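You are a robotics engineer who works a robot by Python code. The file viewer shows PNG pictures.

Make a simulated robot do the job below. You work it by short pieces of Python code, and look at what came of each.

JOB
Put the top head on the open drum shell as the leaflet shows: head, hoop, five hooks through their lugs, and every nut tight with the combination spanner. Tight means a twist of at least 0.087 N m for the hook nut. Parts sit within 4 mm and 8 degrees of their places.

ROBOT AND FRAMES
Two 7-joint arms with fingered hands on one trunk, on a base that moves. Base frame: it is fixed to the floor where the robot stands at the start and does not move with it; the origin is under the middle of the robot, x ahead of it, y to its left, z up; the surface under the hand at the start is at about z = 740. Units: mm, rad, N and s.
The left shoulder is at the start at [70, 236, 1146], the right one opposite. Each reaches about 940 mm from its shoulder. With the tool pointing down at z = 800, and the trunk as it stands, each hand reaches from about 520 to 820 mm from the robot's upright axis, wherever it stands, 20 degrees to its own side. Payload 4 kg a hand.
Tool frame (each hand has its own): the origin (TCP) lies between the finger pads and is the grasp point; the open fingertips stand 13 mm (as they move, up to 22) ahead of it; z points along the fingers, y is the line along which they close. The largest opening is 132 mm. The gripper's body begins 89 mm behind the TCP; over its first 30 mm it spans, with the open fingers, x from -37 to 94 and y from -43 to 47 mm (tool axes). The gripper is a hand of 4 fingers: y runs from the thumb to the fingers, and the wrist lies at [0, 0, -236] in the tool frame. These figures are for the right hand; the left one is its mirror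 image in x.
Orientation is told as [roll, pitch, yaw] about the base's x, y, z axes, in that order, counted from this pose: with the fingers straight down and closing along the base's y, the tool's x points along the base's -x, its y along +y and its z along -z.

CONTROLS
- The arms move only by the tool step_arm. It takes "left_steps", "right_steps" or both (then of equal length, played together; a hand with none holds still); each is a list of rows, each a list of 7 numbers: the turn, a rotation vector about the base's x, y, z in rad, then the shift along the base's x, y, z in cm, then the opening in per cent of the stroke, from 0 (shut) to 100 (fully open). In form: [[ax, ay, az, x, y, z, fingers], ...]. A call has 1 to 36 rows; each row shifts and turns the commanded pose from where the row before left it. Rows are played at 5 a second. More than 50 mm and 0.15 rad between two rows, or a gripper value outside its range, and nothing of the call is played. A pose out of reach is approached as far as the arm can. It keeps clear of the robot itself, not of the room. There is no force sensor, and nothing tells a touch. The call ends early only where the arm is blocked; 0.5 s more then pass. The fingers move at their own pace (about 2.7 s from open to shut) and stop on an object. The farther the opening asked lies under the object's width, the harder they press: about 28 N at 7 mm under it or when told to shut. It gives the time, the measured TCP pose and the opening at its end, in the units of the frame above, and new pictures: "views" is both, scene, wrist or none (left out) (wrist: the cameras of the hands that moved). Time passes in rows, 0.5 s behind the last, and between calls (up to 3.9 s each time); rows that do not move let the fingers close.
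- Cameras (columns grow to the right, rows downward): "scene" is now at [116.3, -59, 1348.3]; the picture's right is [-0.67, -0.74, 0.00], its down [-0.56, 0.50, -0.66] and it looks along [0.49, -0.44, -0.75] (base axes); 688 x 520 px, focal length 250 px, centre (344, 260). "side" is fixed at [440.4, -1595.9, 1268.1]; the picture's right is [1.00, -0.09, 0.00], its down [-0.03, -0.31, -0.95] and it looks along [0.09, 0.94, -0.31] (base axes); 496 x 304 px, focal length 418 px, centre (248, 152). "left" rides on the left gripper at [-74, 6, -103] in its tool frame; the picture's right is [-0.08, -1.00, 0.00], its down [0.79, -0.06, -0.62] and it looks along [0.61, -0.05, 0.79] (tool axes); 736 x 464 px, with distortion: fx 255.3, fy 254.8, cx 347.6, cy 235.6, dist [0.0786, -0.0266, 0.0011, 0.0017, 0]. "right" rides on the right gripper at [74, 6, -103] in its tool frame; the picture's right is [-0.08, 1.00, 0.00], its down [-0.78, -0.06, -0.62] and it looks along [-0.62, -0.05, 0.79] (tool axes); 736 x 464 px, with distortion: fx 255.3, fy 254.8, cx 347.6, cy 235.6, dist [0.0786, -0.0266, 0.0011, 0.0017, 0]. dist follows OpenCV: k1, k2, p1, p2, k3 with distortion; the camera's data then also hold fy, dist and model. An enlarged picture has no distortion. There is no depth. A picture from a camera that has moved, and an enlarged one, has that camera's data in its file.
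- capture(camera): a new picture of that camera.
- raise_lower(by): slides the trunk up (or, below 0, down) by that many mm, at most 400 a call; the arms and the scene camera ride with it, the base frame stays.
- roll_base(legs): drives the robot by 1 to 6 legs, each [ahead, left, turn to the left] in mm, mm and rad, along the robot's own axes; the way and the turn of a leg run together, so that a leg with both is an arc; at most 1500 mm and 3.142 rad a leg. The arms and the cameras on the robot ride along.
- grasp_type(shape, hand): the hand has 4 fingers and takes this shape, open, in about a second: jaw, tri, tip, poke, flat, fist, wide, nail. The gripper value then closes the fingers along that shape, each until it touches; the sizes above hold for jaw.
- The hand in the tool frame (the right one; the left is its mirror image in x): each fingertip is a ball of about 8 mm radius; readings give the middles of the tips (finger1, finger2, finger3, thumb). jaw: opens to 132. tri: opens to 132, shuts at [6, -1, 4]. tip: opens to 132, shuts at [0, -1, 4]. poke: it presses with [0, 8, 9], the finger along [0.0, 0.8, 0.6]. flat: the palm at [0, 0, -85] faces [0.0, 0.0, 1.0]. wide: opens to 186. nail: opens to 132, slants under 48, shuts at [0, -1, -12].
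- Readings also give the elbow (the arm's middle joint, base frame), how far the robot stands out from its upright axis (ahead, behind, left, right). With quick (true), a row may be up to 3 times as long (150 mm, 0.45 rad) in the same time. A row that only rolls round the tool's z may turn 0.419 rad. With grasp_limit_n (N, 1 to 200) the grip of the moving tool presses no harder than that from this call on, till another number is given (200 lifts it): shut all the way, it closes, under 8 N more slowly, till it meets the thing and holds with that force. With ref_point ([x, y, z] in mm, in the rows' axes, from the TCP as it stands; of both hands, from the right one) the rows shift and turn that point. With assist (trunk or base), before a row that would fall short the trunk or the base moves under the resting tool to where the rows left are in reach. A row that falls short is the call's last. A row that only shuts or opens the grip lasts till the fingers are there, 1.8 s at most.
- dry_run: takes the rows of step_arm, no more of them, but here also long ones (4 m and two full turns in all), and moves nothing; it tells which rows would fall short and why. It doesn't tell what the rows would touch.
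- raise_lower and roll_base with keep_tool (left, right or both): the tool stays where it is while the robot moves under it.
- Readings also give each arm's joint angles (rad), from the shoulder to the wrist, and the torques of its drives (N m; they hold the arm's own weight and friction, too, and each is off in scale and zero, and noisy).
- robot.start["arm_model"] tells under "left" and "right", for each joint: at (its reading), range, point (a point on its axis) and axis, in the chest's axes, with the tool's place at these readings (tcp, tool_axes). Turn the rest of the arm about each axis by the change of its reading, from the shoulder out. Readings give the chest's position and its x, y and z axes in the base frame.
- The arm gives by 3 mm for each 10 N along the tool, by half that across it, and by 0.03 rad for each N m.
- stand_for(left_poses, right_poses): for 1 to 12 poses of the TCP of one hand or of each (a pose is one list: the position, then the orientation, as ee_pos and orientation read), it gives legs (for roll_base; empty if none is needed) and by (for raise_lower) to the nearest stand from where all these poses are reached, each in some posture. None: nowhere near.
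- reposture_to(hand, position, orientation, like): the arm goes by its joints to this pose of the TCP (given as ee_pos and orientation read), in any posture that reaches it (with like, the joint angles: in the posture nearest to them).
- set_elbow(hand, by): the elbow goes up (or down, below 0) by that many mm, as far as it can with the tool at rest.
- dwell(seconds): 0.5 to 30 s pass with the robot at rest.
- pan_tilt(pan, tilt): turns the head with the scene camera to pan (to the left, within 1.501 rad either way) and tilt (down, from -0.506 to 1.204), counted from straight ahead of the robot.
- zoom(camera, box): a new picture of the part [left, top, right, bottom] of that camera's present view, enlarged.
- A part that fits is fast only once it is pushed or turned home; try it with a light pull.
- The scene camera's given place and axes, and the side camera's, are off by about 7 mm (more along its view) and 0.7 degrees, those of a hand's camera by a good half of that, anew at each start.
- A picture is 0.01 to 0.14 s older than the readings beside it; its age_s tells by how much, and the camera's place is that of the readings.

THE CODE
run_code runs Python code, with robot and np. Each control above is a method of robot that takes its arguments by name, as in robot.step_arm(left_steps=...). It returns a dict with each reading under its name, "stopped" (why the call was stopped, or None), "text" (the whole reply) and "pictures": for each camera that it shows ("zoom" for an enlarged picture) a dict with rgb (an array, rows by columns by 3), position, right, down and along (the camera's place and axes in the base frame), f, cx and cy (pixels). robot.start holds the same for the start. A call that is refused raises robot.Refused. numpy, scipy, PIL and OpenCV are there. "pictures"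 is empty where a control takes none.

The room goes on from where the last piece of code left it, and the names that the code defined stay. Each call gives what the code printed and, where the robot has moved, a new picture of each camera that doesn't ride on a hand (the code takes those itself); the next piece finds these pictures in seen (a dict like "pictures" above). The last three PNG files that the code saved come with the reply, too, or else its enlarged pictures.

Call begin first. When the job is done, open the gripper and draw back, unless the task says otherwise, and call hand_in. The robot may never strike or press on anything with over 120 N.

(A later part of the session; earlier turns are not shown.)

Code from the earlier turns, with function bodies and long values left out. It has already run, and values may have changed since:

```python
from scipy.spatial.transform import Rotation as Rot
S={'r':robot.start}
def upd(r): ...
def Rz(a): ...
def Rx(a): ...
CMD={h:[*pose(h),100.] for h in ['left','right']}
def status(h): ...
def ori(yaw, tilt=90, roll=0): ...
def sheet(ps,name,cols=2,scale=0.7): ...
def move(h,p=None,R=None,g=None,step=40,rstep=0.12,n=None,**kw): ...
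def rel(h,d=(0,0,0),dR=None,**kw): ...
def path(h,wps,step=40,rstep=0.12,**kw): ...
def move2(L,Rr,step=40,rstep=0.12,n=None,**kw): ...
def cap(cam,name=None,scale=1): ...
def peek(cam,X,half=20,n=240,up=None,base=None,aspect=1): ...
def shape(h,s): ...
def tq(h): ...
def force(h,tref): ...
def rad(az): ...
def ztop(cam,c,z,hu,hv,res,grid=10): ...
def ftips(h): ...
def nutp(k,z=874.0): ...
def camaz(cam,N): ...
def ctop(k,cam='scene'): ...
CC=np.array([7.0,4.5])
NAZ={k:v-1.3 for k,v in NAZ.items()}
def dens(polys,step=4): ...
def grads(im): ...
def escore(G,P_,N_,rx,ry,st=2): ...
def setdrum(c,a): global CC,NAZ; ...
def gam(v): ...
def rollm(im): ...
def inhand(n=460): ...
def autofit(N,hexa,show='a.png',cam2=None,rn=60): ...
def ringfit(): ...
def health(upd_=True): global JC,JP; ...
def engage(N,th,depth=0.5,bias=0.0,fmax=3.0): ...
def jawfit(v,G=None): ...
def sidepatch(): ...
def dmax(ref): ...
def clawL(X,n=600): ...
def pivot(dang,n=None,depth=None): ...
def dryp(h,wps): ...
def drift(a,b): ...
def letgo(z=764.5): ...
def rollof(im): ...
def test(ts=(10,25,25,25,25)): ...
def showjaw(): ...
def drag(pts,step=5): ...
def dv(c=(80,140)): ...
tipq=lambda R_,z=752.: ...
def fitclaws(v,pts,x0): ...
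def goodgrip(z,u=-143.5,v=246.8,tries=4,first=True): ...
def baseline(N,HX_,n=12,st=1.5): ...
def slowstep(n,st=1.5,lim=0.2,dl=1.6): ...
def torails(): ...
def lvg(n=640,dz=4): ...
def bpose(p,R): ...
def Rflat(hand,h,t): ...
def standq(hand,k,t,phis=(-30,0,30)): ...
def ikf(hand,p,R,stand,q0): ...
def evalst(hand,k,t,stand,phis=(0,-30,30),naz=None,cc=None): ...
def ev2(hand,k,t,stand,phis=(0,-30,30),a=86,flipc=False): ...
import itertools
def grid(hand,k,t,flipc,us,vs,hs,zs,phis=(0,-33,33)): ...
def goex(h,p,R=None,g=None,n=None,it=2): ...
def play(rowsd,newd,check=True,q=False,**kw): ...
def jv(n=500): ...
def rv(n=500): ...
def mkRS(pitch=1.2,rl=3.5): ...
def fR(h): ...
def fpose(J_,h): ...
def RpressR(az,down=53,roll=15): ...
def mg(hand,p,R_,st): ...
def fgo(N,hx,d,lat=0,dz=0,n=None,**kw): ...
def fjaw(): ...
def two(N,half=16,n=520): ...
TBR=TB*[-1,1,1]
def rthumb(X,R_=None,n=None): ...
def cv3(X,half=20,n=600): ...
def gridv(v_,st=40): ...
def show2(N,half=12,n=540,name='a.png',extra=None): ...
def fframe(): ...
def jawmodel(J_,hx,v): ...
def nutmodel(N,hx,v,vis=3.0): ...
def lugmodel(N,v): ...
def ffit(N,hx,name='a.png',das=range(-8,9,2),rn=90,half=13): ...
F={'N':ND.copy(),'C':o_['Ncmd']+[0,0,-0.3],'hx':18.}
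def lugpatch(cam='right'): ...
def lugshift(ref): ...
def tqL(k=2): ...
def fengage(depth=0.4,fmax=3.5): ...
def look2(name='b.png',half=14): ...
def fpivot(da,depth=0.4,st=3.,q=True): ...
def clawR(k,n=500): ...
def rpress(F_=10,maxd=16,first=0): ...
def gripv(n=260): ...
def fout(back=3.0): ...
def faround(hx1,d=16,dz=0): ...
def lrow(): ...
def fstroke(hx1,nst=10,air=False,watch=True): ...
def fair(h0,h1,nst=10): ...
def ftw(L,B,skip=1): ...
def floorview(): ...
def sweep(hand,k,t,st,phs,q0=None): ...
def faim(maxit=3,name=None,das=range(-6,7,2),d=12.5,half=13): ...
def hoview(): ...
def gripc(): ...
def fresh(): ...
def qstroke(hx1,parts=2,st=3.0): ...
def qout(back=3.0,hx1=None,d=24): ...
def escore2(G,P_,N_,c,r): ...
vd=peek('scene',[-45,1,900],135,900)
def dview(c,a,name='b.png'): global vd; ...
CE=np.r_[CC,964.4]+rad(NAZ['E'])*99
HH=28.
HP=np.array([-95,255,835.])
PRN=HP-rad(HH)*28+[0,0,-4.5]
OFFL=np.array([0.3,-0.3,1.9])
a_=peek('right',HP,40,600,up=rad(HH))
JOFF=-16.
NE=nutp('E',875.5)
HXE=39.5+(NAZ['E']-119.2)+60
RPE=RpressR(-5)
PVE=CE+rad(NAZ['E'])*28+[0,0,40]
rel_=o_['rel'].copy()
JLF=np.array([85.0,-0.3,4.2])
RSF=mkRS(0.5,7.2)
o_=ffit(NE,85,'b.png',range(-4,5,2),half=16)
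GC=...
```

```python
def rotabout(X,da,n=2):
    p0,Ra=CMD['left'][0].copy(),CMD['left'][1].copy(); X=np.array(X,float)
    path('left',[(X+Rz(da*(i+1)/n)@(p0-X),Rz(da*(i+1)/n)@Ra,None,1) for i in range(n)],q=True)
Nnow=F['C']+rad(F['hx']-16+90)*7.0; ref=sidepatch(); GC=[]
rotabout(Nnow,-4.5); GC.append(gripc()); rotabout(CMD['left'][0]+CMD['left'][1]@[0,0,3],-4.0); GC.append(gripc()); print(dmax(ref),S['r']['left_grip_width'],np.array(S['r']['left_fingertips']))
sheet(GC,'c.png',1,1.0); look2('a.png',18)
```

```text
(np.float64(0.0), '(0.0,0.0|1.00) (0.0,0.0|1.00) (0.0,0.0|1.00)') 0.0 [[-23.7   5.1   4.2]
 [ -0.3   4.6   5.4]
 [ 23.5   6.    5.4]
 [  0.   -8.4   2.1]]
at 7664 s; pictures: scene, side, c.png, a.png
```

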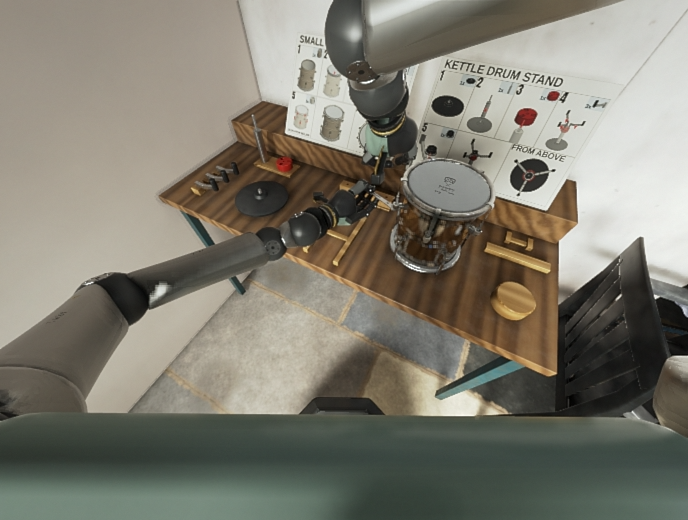

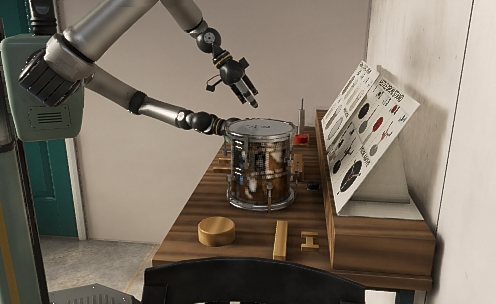

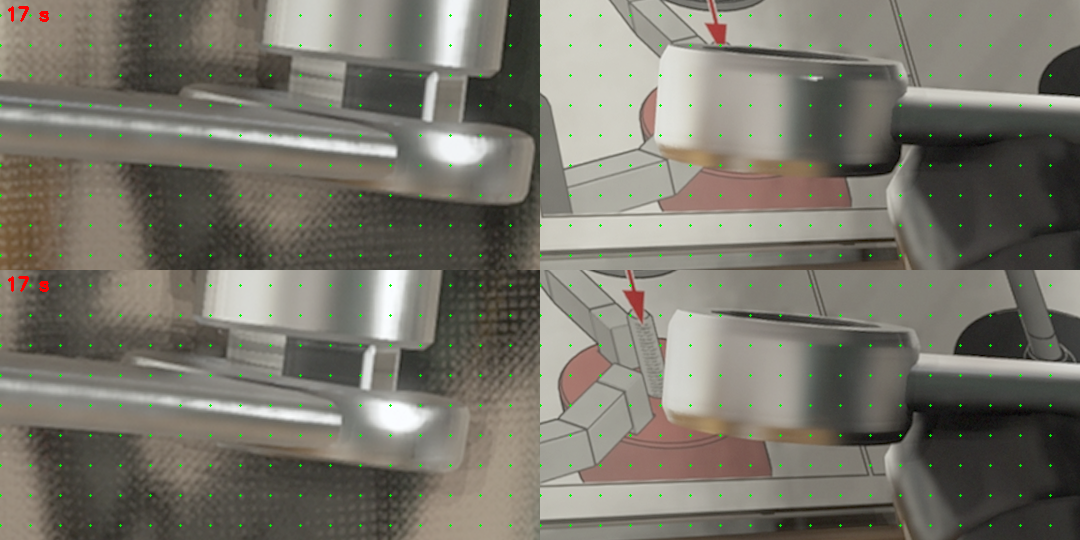

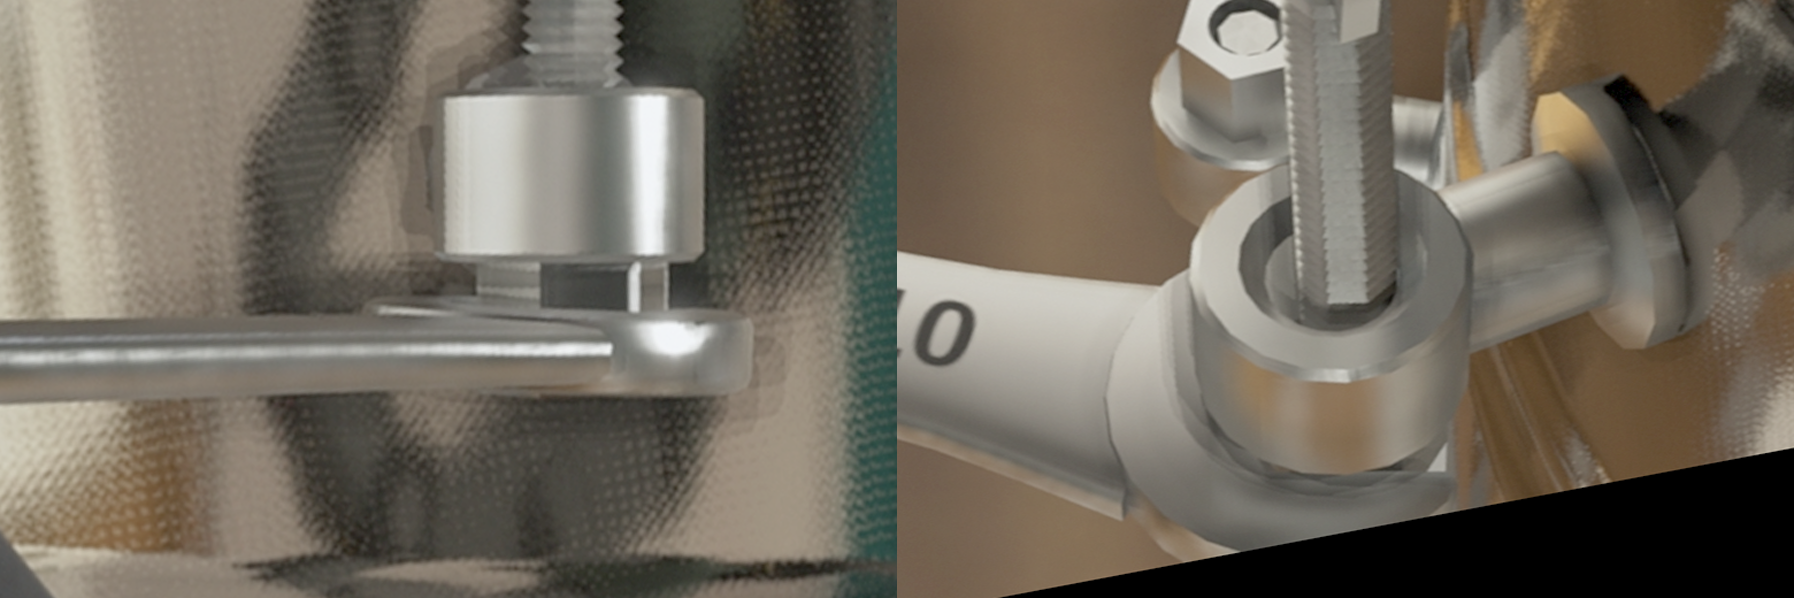

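```python
hxn=F['hx']-8.5-1.4; GC=[]
path('left',[(CMD['left'][0]+rad(hxn)*d_,None,None,1) for d_ in (1.5,4,7,11,16,24)],q=True,grasp_limit_n=8); GC.append(gripc())
move('left',[-90,260,845],fR(55),q=True); GC.append(gripc()); print(np.array(S['r']['left_fingertips']),dmax(ref))
upd(robot.dwell(seconds=4)); GC.append(gripc()); print(np.array(S['r']['left_fingertips']))
sheet(GC,'c.png',1,1.0); dview((4,9),183); sheet([ctop('E','right'),gam(peek('right',F['N']+[-6,0,0],14,560))],'a.png',2,1)
```

```text
[[-22.8   5.9   4.6]
 [  0.2   4.9   6.1]
 [ 23.5   5.2   5.1]
 [ -0.3  -8.5   3.2]] (np.float64(0.0), '(0.0,0.0|0.98) (0.0,0.0|1.00) (0.0,0.0|0.97)')
[[-22.8   5.2   4.8]
 [ -0.4   4.6   5.7]
 [ 22.9   6.2   5. ]
 [ -0.3  -8.5   3.2]]
at 7671 s; pictures: scene, side, c.png, b.png, a.png
```

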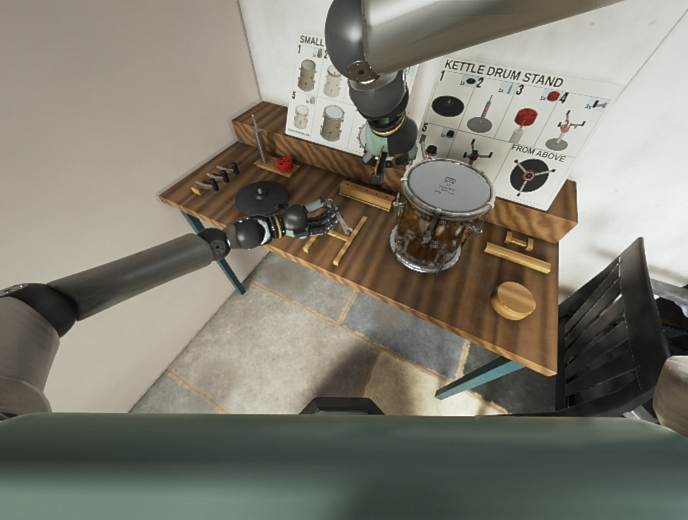

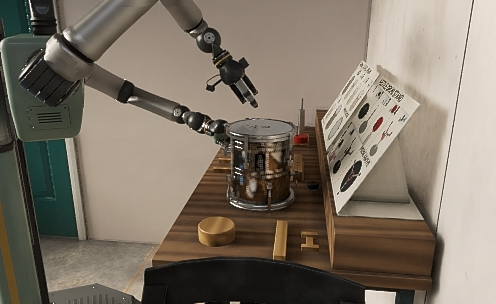

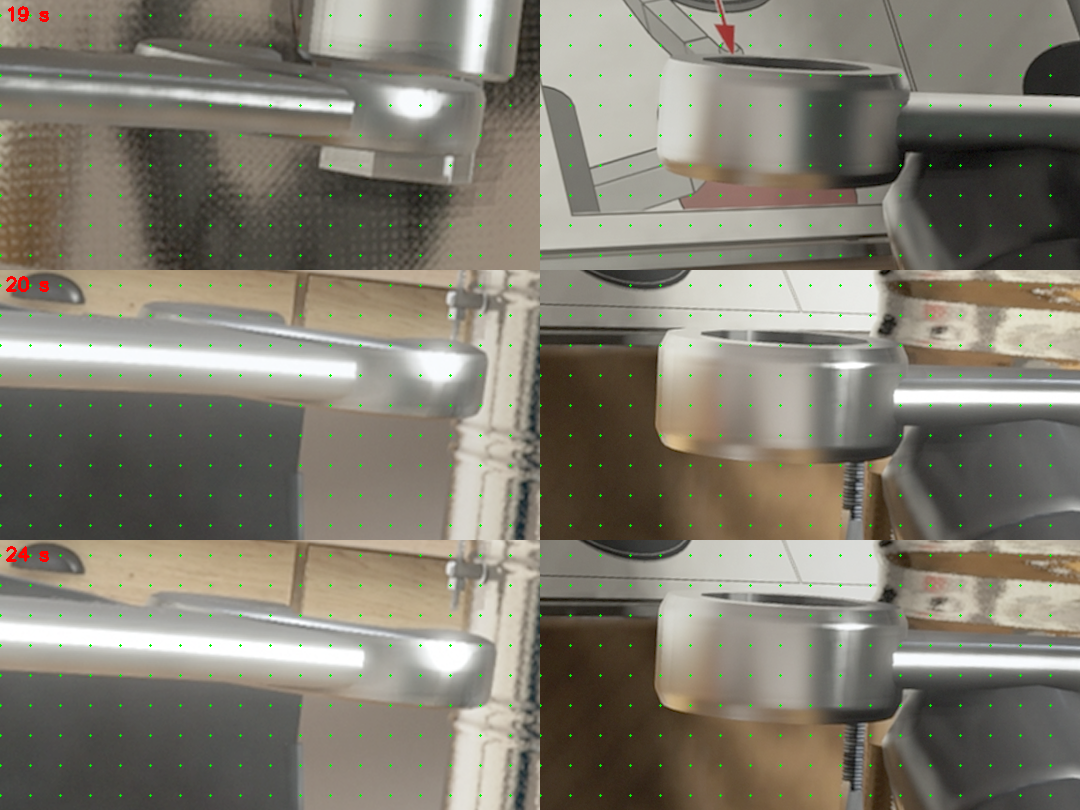

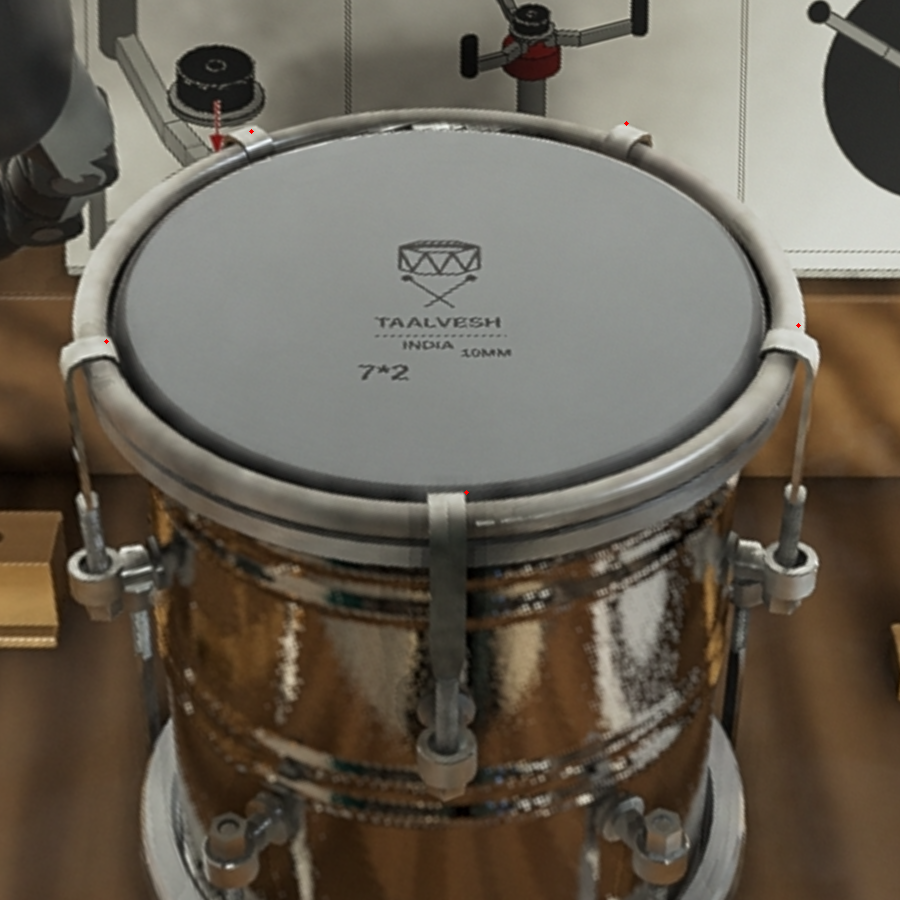

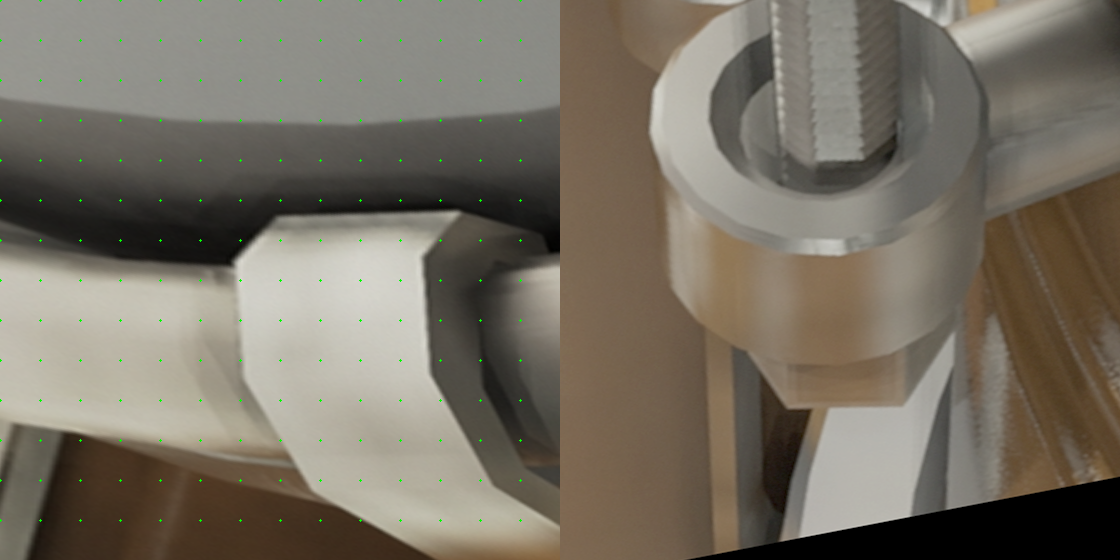

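```python
c_,a_=fitclaws(vd,[(447,497),(791,336),(632,131),(250,133),(90,345)],[2,9,182]); setdrum(c_-[0,2.0],a_)
CA=np.r_[CC,964.4]+rad(NAZ['A'])*99; NA=nutp('A',875.5); o=[]
for st in itertools.product((-620,-680,-720),(-120,-190,-260),(28,40,52),(1125,1230)):
    m1,qs=sweep('left','A',90,st,(-95,-82,-70,-58))
    clr=(np.array([-1235,-340])-st[:2])@rad(st[2]+180)[:2]-140-288
    o.append((m1,st,round(clr),qs[-1] if qs else None))
for x_ in sorted(o,key=lambda x:-x[0])[:10]: print(x_,[(a_,mg('right',CA+rad(181)*28+[0,0,50],RpressR(a_),x_[1])[0]) for a_ in (50,75)])
v_=peek('scene',NA,12,500); best=[]
G=grads(v_['rgb'])
for hx in range(100,160,3):
    Q_,M_=dens(nutmodel(NA,hx,v_),3); best.append((round(escore(G,Q_,M_,120,120)[1],2),hx))
print(sorted(best)[-4:]); sheet([gam(v_),gam(peek('side',NA,12,500)),gam(peek('left',NA,12,500))],'a.png',3,1); print([round(camaz(c,NA),1) for c in ('scene','side','left')])
```

```text
[  0.8  11.  181.5  99.3] [-1.4  0.  -0.4 -0.2  0.5  1.2  0.1 -0.1  1.2 -1. ]
[0.8 9. ] {'A': np.float64(181.5), 'B': np.float64(253.5), 'C': np.float64(325.5), 'D': np.float64(37.5), 'E': np.float64(109.5)}
(0.29, (-680, -260, 52, 1230), -23, array([ 0.6, -0.1, -1.7,  1.2,  1.1, -0.5, -2.6])) [(50, 0.17), (75, 0.24)]
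(0.25, (-720, -260, 40, 1230), 18, array([ 0.7, -0. , -1.6,  1.2,  1.2, -0.6, -2.6])) [(50, 0.41), (75, 0.52)]
(0.24, (-720, -260, 52, 1125), -48, array([ 1. , -0.2, -1.8,  1.3,  1.1, -0.9, -2.5])) [(50, 0.16), (75, 0.28)]
(0.23, (-680, -260, 52, 1125), -23, array([ 0.8, -0.1, -1.7,  1.5,  1.2, -0.7, -2.8])) [(50, 0.16), (75, 0.27)]
(0.22, (-680, -260, 40, 1230), 49, array([ 0.5,  0.1, -1.5,  1.4,  1.2, -0.4, -2.8])) [(50, 0.34), (75, 0.41)]
(0.21, (-620, -260, 52, 1230), 14, array([ 0.5,  0. , -1.6,  1.4,  1.2, -0.4, -2.8])) [(50, 0.03), (75, 0.08)]
(0.2, (-720, -190, 40, 1230), 63, array([ 0.5, -0.2, -1.6,  1.1,  1.3, -0.5, -2.7])) [(50, 0.28), (75, 0.39)]
(0.18, (-720, -260, 52, 1230), -48, array([ 0.7, -0.2, -1.7,  1. ,  1.1, -0.5, -2.4])) [(50, 0.27), (75, 0.36)]
(0.17, (-680, -190, 52, 1230), 32, array([ 0.5, -0.2, -1.7,  1.1,  1.2, -0.4, -2.7])) [(50, 0.01), (75, 0.11)]
(0.16, (-720, -260, 28, 1230), 64, array([ 0.4,  0.1, -1.3,  1.4,  1.2, -0.4, -2.8])) [(50, 0.5), (75, 0.6)]
[(1.17, 121), (1.31, 112), (1.31, 118), (1.37, 115)]
Traceback (most recent call last):
  File "code794", line 12, in <module>
    print(sorted(best)[-4:]); sheet([gam(v_),gam(peek('side',NA,12,500)),gam(peek('left',NA,12,500))],'a.png',3,1); print([round(camaz(c,NA),1) for c in ('scene','side','left')])
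                                                                                                                                 ~~~~~^^^^^^
  File "code535", line 2, in camaz
    p_,R_=pose(cam); c_=p_+R_@MT[cam][0]; d_=c_-N; return np.degrees(np.arctan2(d_[1],d_[0]))%360
          ~~~~^^^^^
  File "code10", line 10, in pose
    r=S['r']; return b2t(r[h+'_ee_pos']), RT.T@rpy2R(r[h+'_orientation'])
                         ~^^^^^^^^^^^^^
KeyError: 'scene_ee_pos'
at 7671 s; pictures: a.png
```

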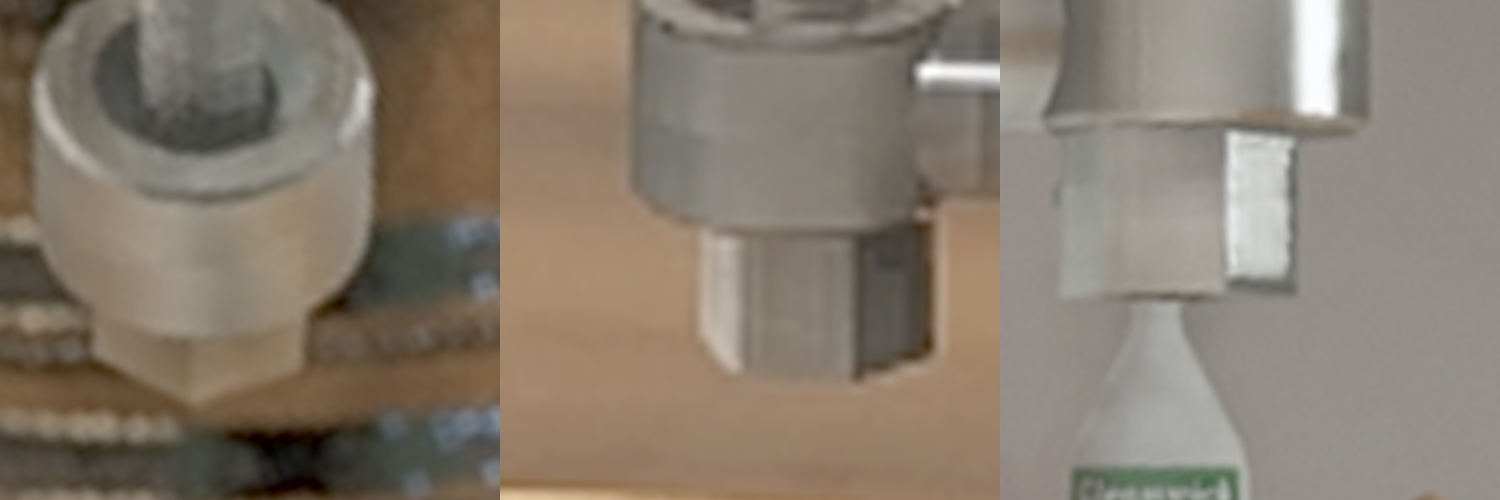

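```python
RLD=Rz(92)@Rx(33)@RSF.T; GP=np.array([0,-1,2.])
def gpose(X): return np.array(X,float)-RLD@GP
print(dryp('left',[(gpose([-140,262,800]),RLD),(gpose([-140,262,762]),RLD),(gpose([-175,262,764]),RLD)]))
move('left',gpose([-138,262,800]),RLD,rstep=0.14,q=True); t1_=tq('left'); move('left',gpose([-138,262,772]),n=3)
g_=gripc(); print(ftips('left').round(1))
X_=np.array([-138,250,762.]); sheet([gam(peek('scene',X_,60,500,aspect=2)),gam(peek('right',X_,60,500,aspect=2)),gam(peek('left',X_,40,500,aspect=2)),gam(peek('side',X_,60,500,aspect=2))],'a.png',2,1); sheet([g_],'c.png',1,1)
```

```text
every row is in reach
left pos [-138.8  261.9  770.9] rpy [-49.7   0.2  92.3] w 0.0 | err [ 1.4  0.  -1.6] [0.1 0.1 0. ] g 0 q [ 0.94  0.74 -1.32  2.01 -0.55 -0.89 -1.5 ] t 7673.9
[[-140.1  284.9  763.8]
 [-137.5  262.4  763.7]
 [-137.9  238.4  761.6]
 [-131.2  261.4  775. ]]
at 7674 s; pictures: scene, side, a.png, c.png
```

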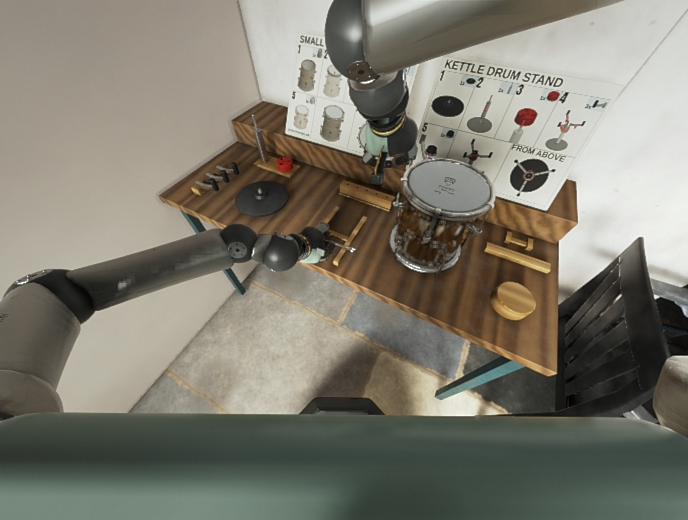

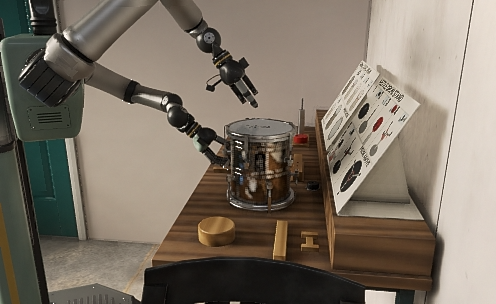

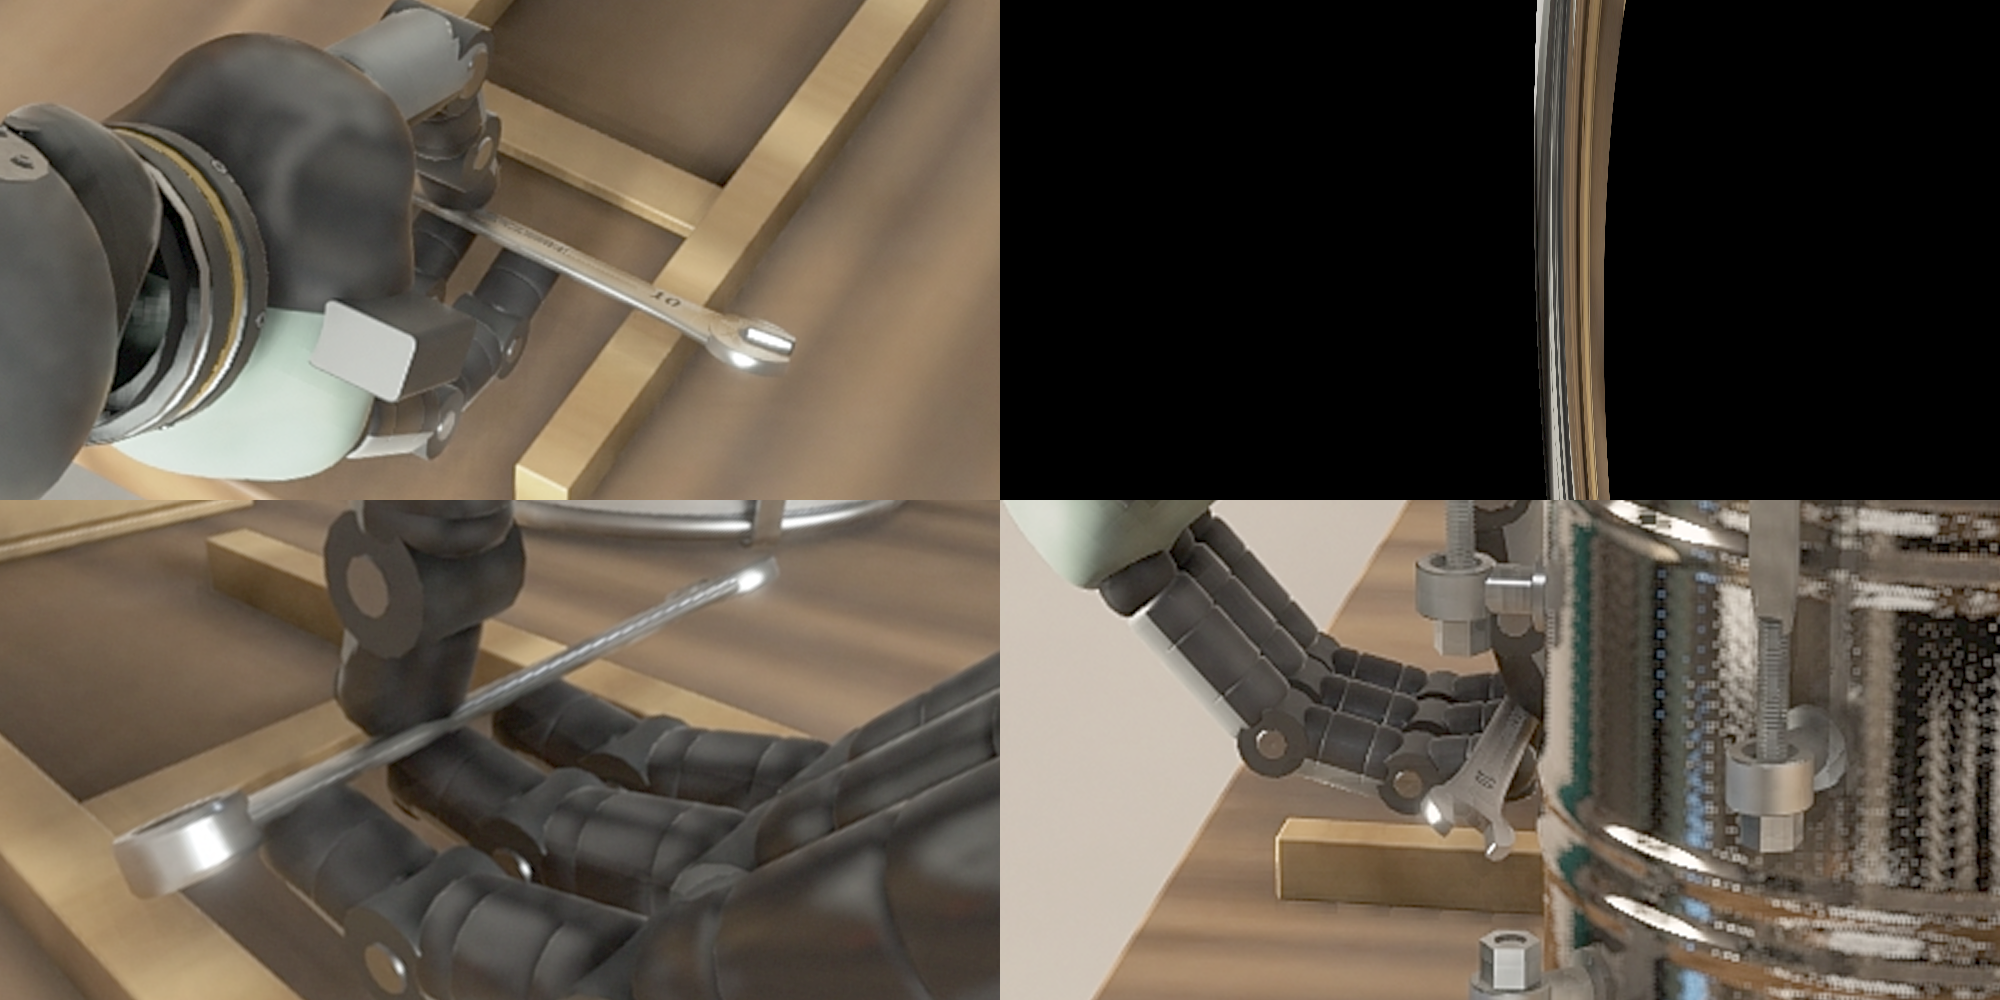

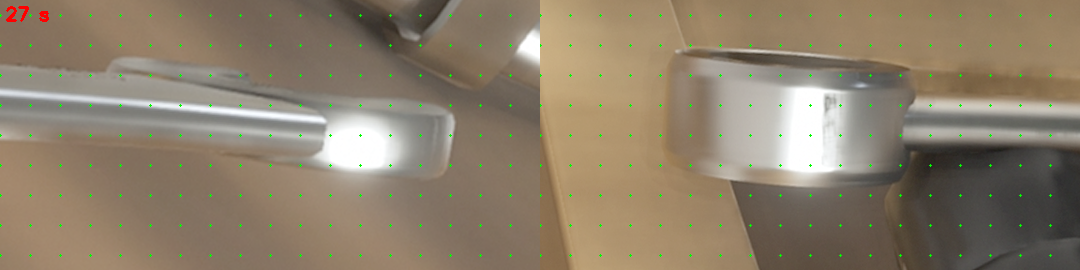

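```python
t1_=tq('left'); rel('left',[0,1.8,-7],n=3,q=True); print(force('left',t1_).round(1)); rel('left',[0,0,-2],n=1,q=True); print(force('left',t1_).round(1),ftips('left').round(1))
X_=np.array([-135,250,760.]); a0=gam(peek('left',X_,40,400,aspect=2))
rel('left',g=5,n=1,q=True); a1=gam(peek('left',X_,40,400,aspect=2)); rel('left',g=9,n=1,q=True); print(force('left',t1_).round(1)); a2=gam(peek('left',X_,40,400,aspect=2))
rel('left',[-14,0,0],n=4,q=True); rel('left',[-22,0,6],n=3,q=True); a3=gam(peek('left',X_,40,400,aspect=2)); rel('left',[-10,0,70],n=3,q=True)
sheet([a0,a1,a2,a3],'a.png',2,1); sheet([gam(ztop('left',(-135,245),759,45,95,0.22))],'b.png',1,1)
```

```text
[-0.1  0.2  0.4]
[-0.4  0.3  1.5] [[-141.2  286.7  755.8]
 [-138.8  264.1  755.6]
 [-138.6  240.2  756.4]
 [-131.7  263.8  768.3]]
[ 5.8 -0.1  5.4]
at 7682 s; pictures: scene, side, a.png, b.png
```

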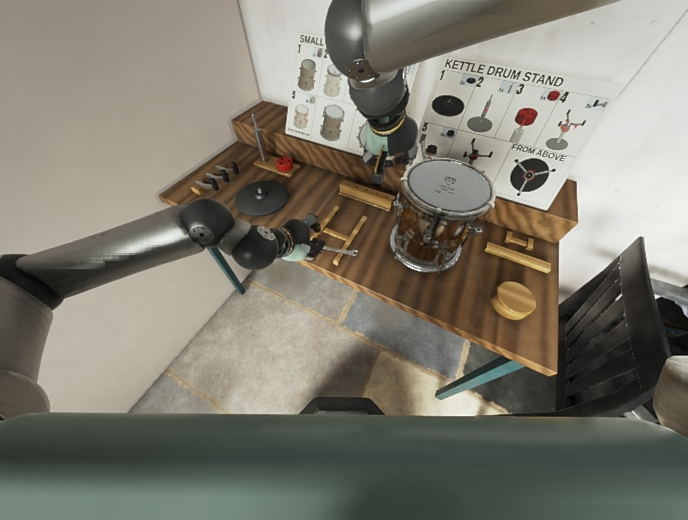

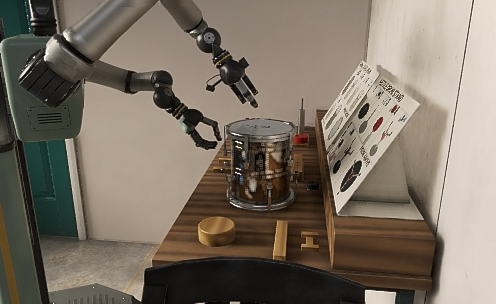

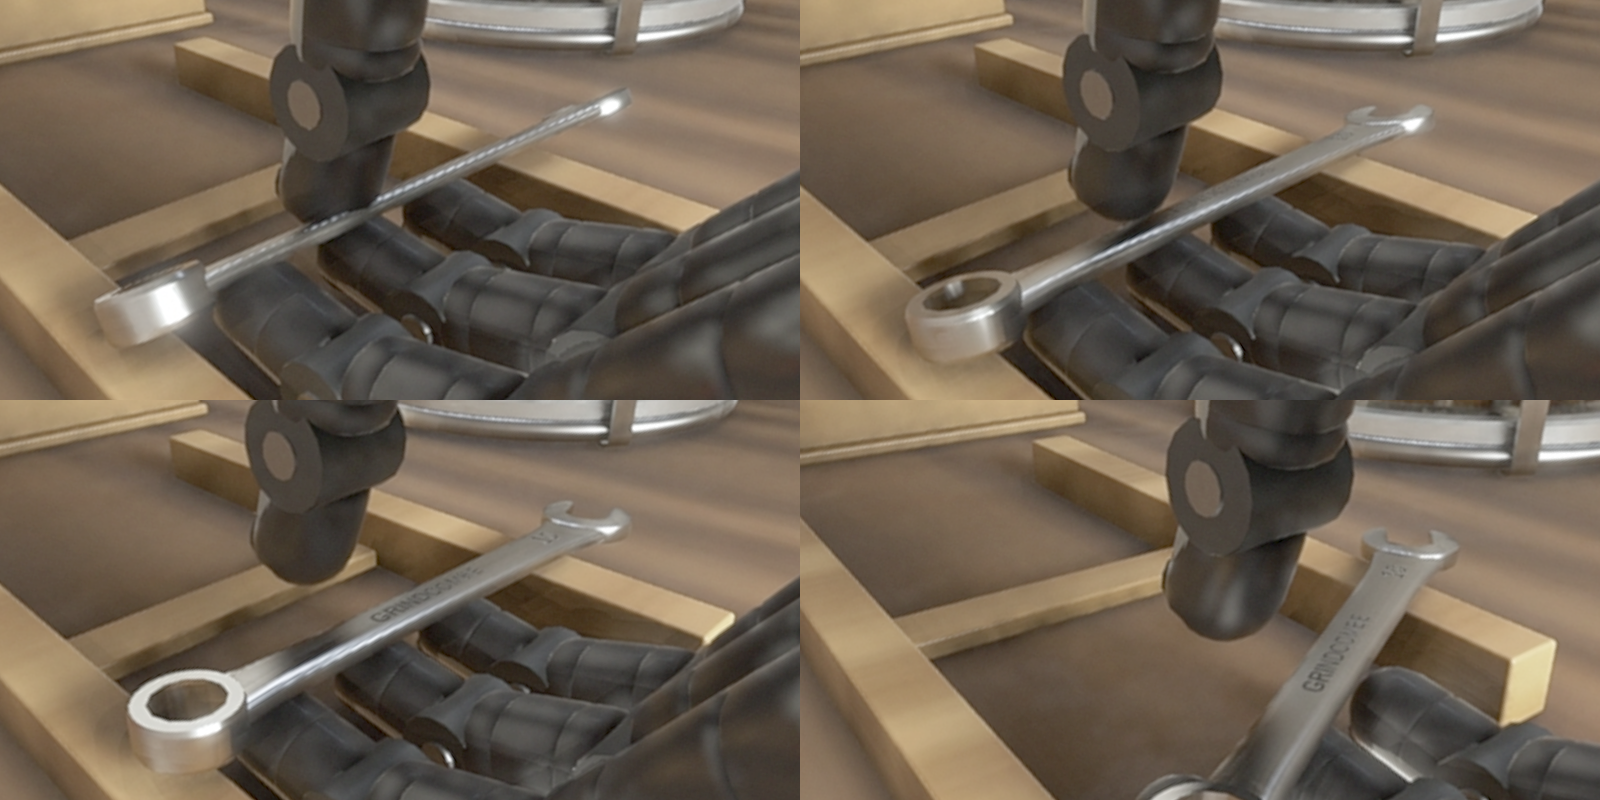

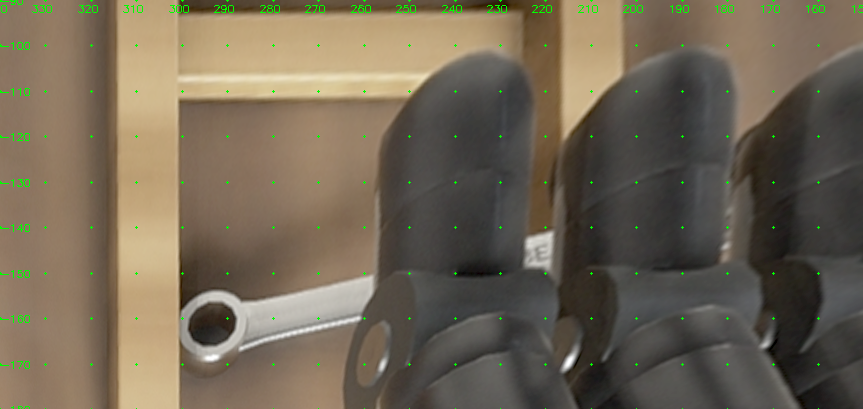

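```python
move2(([-160,270,900],ori(100,90,0)),([-110,0,1060],ori(30,90,0)),rstep=0.15,q=True); shape('left','nail'); rel('left',g=14,n=1,q=True); rel('left',n=3,q=True)
move2(([-148,236,800],None),([-130,-150,1050],ori(5,90,0)),q=True); status('left')
sheet([gam(ztop('left',(-150,245),753,45,95,0.22))],'b.png',1,1); sheet([cap('left')],'c.png',1,1.4); print(ftips('left').round(1),cap('left')['position'])
```

```text
left pos [-147.8  235.6  796.7] rpy [ -0.1  -0.4 100.2] w 17.6 | err [ 0.2 -0.4 -3.3] [0.4 0.  0.2] g 14 q [ 1.83  0.12 -2.04  1.39 -1.19  0.32 -0.6 ] t 7691.2
[[-251.   240.7  807.1]
 [-163.9  232.9  806.1]
 [-244.8  194.9  808.9]
 [-129.2  238.8  808.1]] [-166.257  312.683  900.722]
at 7691 s; pictures: scene, side, b.png, c.png
```

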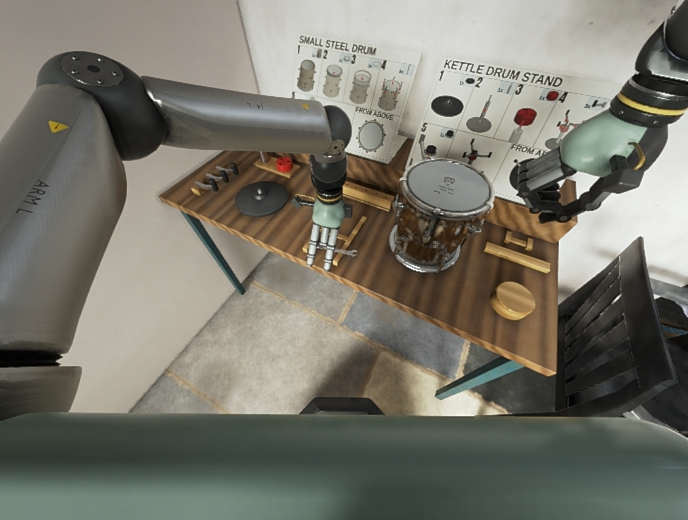

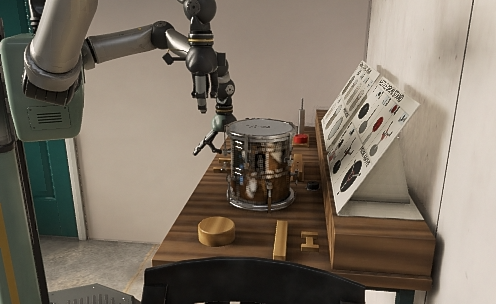

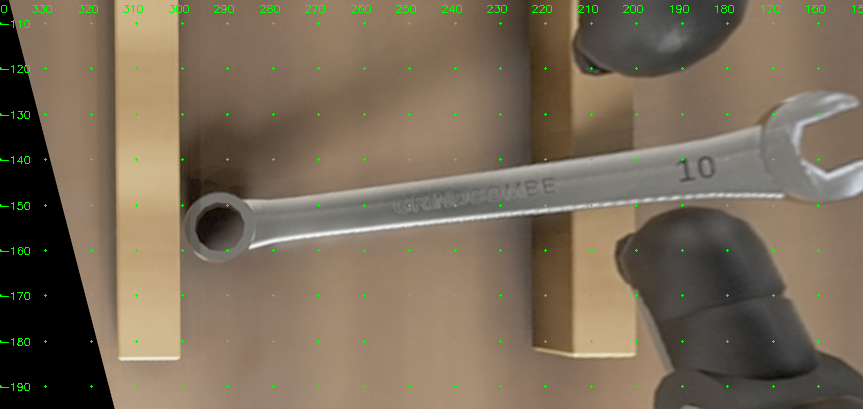

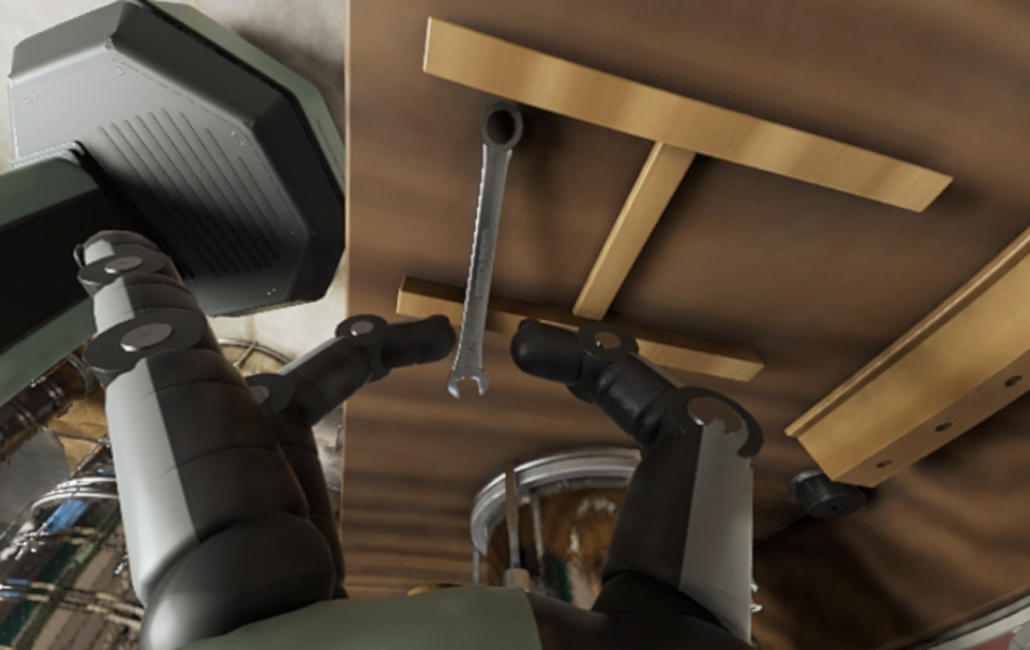

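```python
RT6=Rot.from_rotvec(-rad(7.3)*np.radians(7)).as_matrix()@ori(97.3,90,0); t1_=tq('left')
print(goex('left',[-147.6,231.5,770],RT6,it=1)); t1_=tq('left'); print(goex('left',[-147.6,231.3,749],n=4,it=1),force('left',t1_).round(1)); c0=cap('left')
rel('left',g=0,n=1,grasp_limit_n=5,q=True); rel('left',n=5)
rel('left',[0,-2,12],n=3,q=True); move('left',CMD['left'][0]+[0,0,12],ori(97.3,90,0),n=3); c1=cap('left'); sheet([c0,c1],'c.png',2,1.3)
assert 2<S['r']['left_grip_width']<8
move('left',[-140,258,770],ori(90,90,0),n=4); sheet([gam(ztop('left',(-140,255),772,40,95,0.22))],'b.png',1,1)
```

```text
[-146.4  233.   770.1]
[-147.9  232.1  748.3] [ 0.3 -0.1 -0.7]
left pos [-148.3  232.8  749.1] rpy [ 0.2  6.6 97.4] w 5.4 | err [-0.1  1.1 -1.4] [0.3 0.2 0.1] g 0 q [ 1.72  0.18 -2.04  1.36 -1.07  0.31 -0.7 ] t 7697.0
left pos [-148.   230.3  773.4] rpy [-0.1 -0.4 97.4] w 4.4 | err [ 0.1  0.6 -1.1] [ 0.4 -0.   0.1] g 0 q [ 1.78  0.11 -2.05  1.37 -1.16  0.29 -0.65] t 7699.0
left pos [-138.7  257.9  768.4] rpy [ 0.4 -0.3 90. ] w 4.4 | err [ 1.3 -0.1 -1.6] [0.3 0.4 0. ] g 0 q [ 1.78  0.11 -2.1   1.3  -1.13  0.34 -0.84] t 7700.1
at 7700 s; pictures: scene, side, c.png, b.png
```

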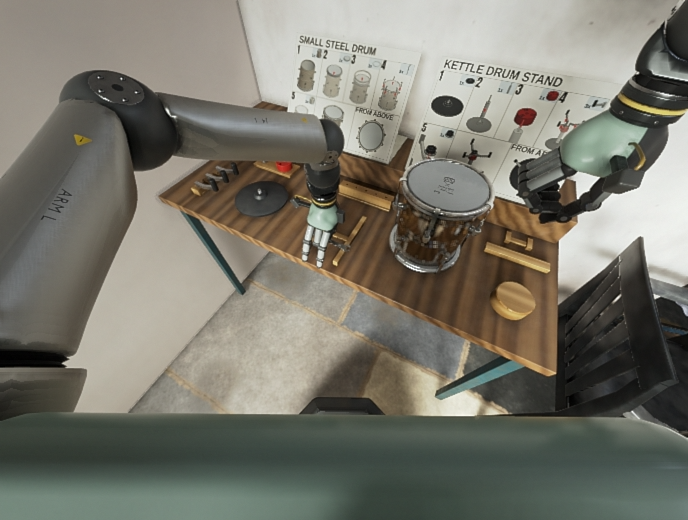

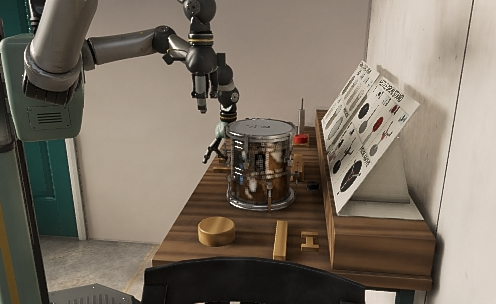

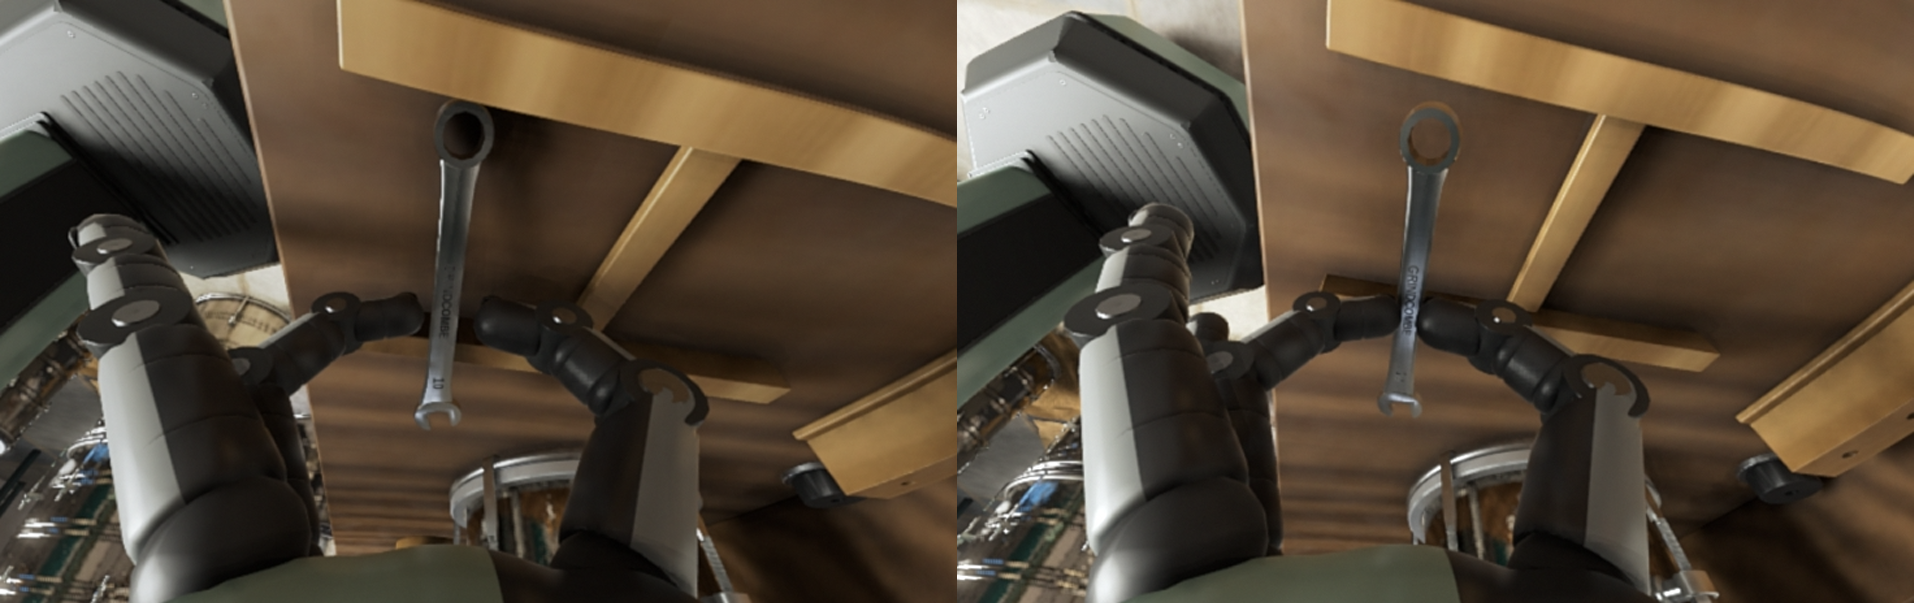

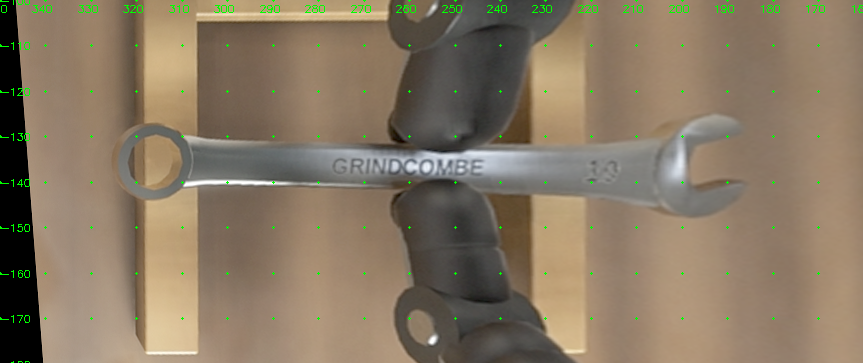

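```python
print(goex('left',[-139,260,753.6],n=5,it=1)); rel('left',g=18,n=1,q=True); rel('left',[0,0,30],n=3,q=True); tB=ztop('left',(-140,257),759,40,95,0.22)
path('left',[([-150,300,880],None,None,None),([-190,470,980],ori(60,90,0),None,None)],rstep=0.15,q=True)
shape('right','wide')
wp=[([-170,60,1030],ori(3,90,0)),([-140,250,900],ori(0,90,0)),([-138,256,800],ori(0,90,0)),([-138,256,762],ori(0,90,0))]; print(dryp('right',wp))
path('right',[(*wp[0],76,None),(*wp[1],None,None),(*wp[2],None,None)],rstep=0.15)
print(ftips('right').round(1),np.array(S['r']['right_fingertips'])); sheet([gam(tB),gam(ztop('right',(-140,257),759,40,95,0.22))],'b.png',1,1); sheet([cap('right')],'c.png',1,1.3)
```

```text
[-137.8  260.4  753.5]
every row is in reach
right pos [-137.2  255.6  799.2] rpy [-0.2  0.1  0. ] w 140.6 | err [ 0.8 -0.4 -0.8] [-0.2  0.1  0. ] g 76 q [ 1.89 -0.15 -2.25  1.17 -1.    0.56  1.85] t 7712.0
[[-160.2  334.4  797.7]
 [-136.6  334.9  795.5]
 [-114.7  334.7  796.2]
 [-137.8  175.6  798.4]] [[ 23.   78.9   1.2]
 [ -0.6  79.4   3.4]
 [-22.5  79.1   2.7]
 [  0.7 -80.    1.1]]
at 7712 s; pictures: scene, side, b.png, c.png
```

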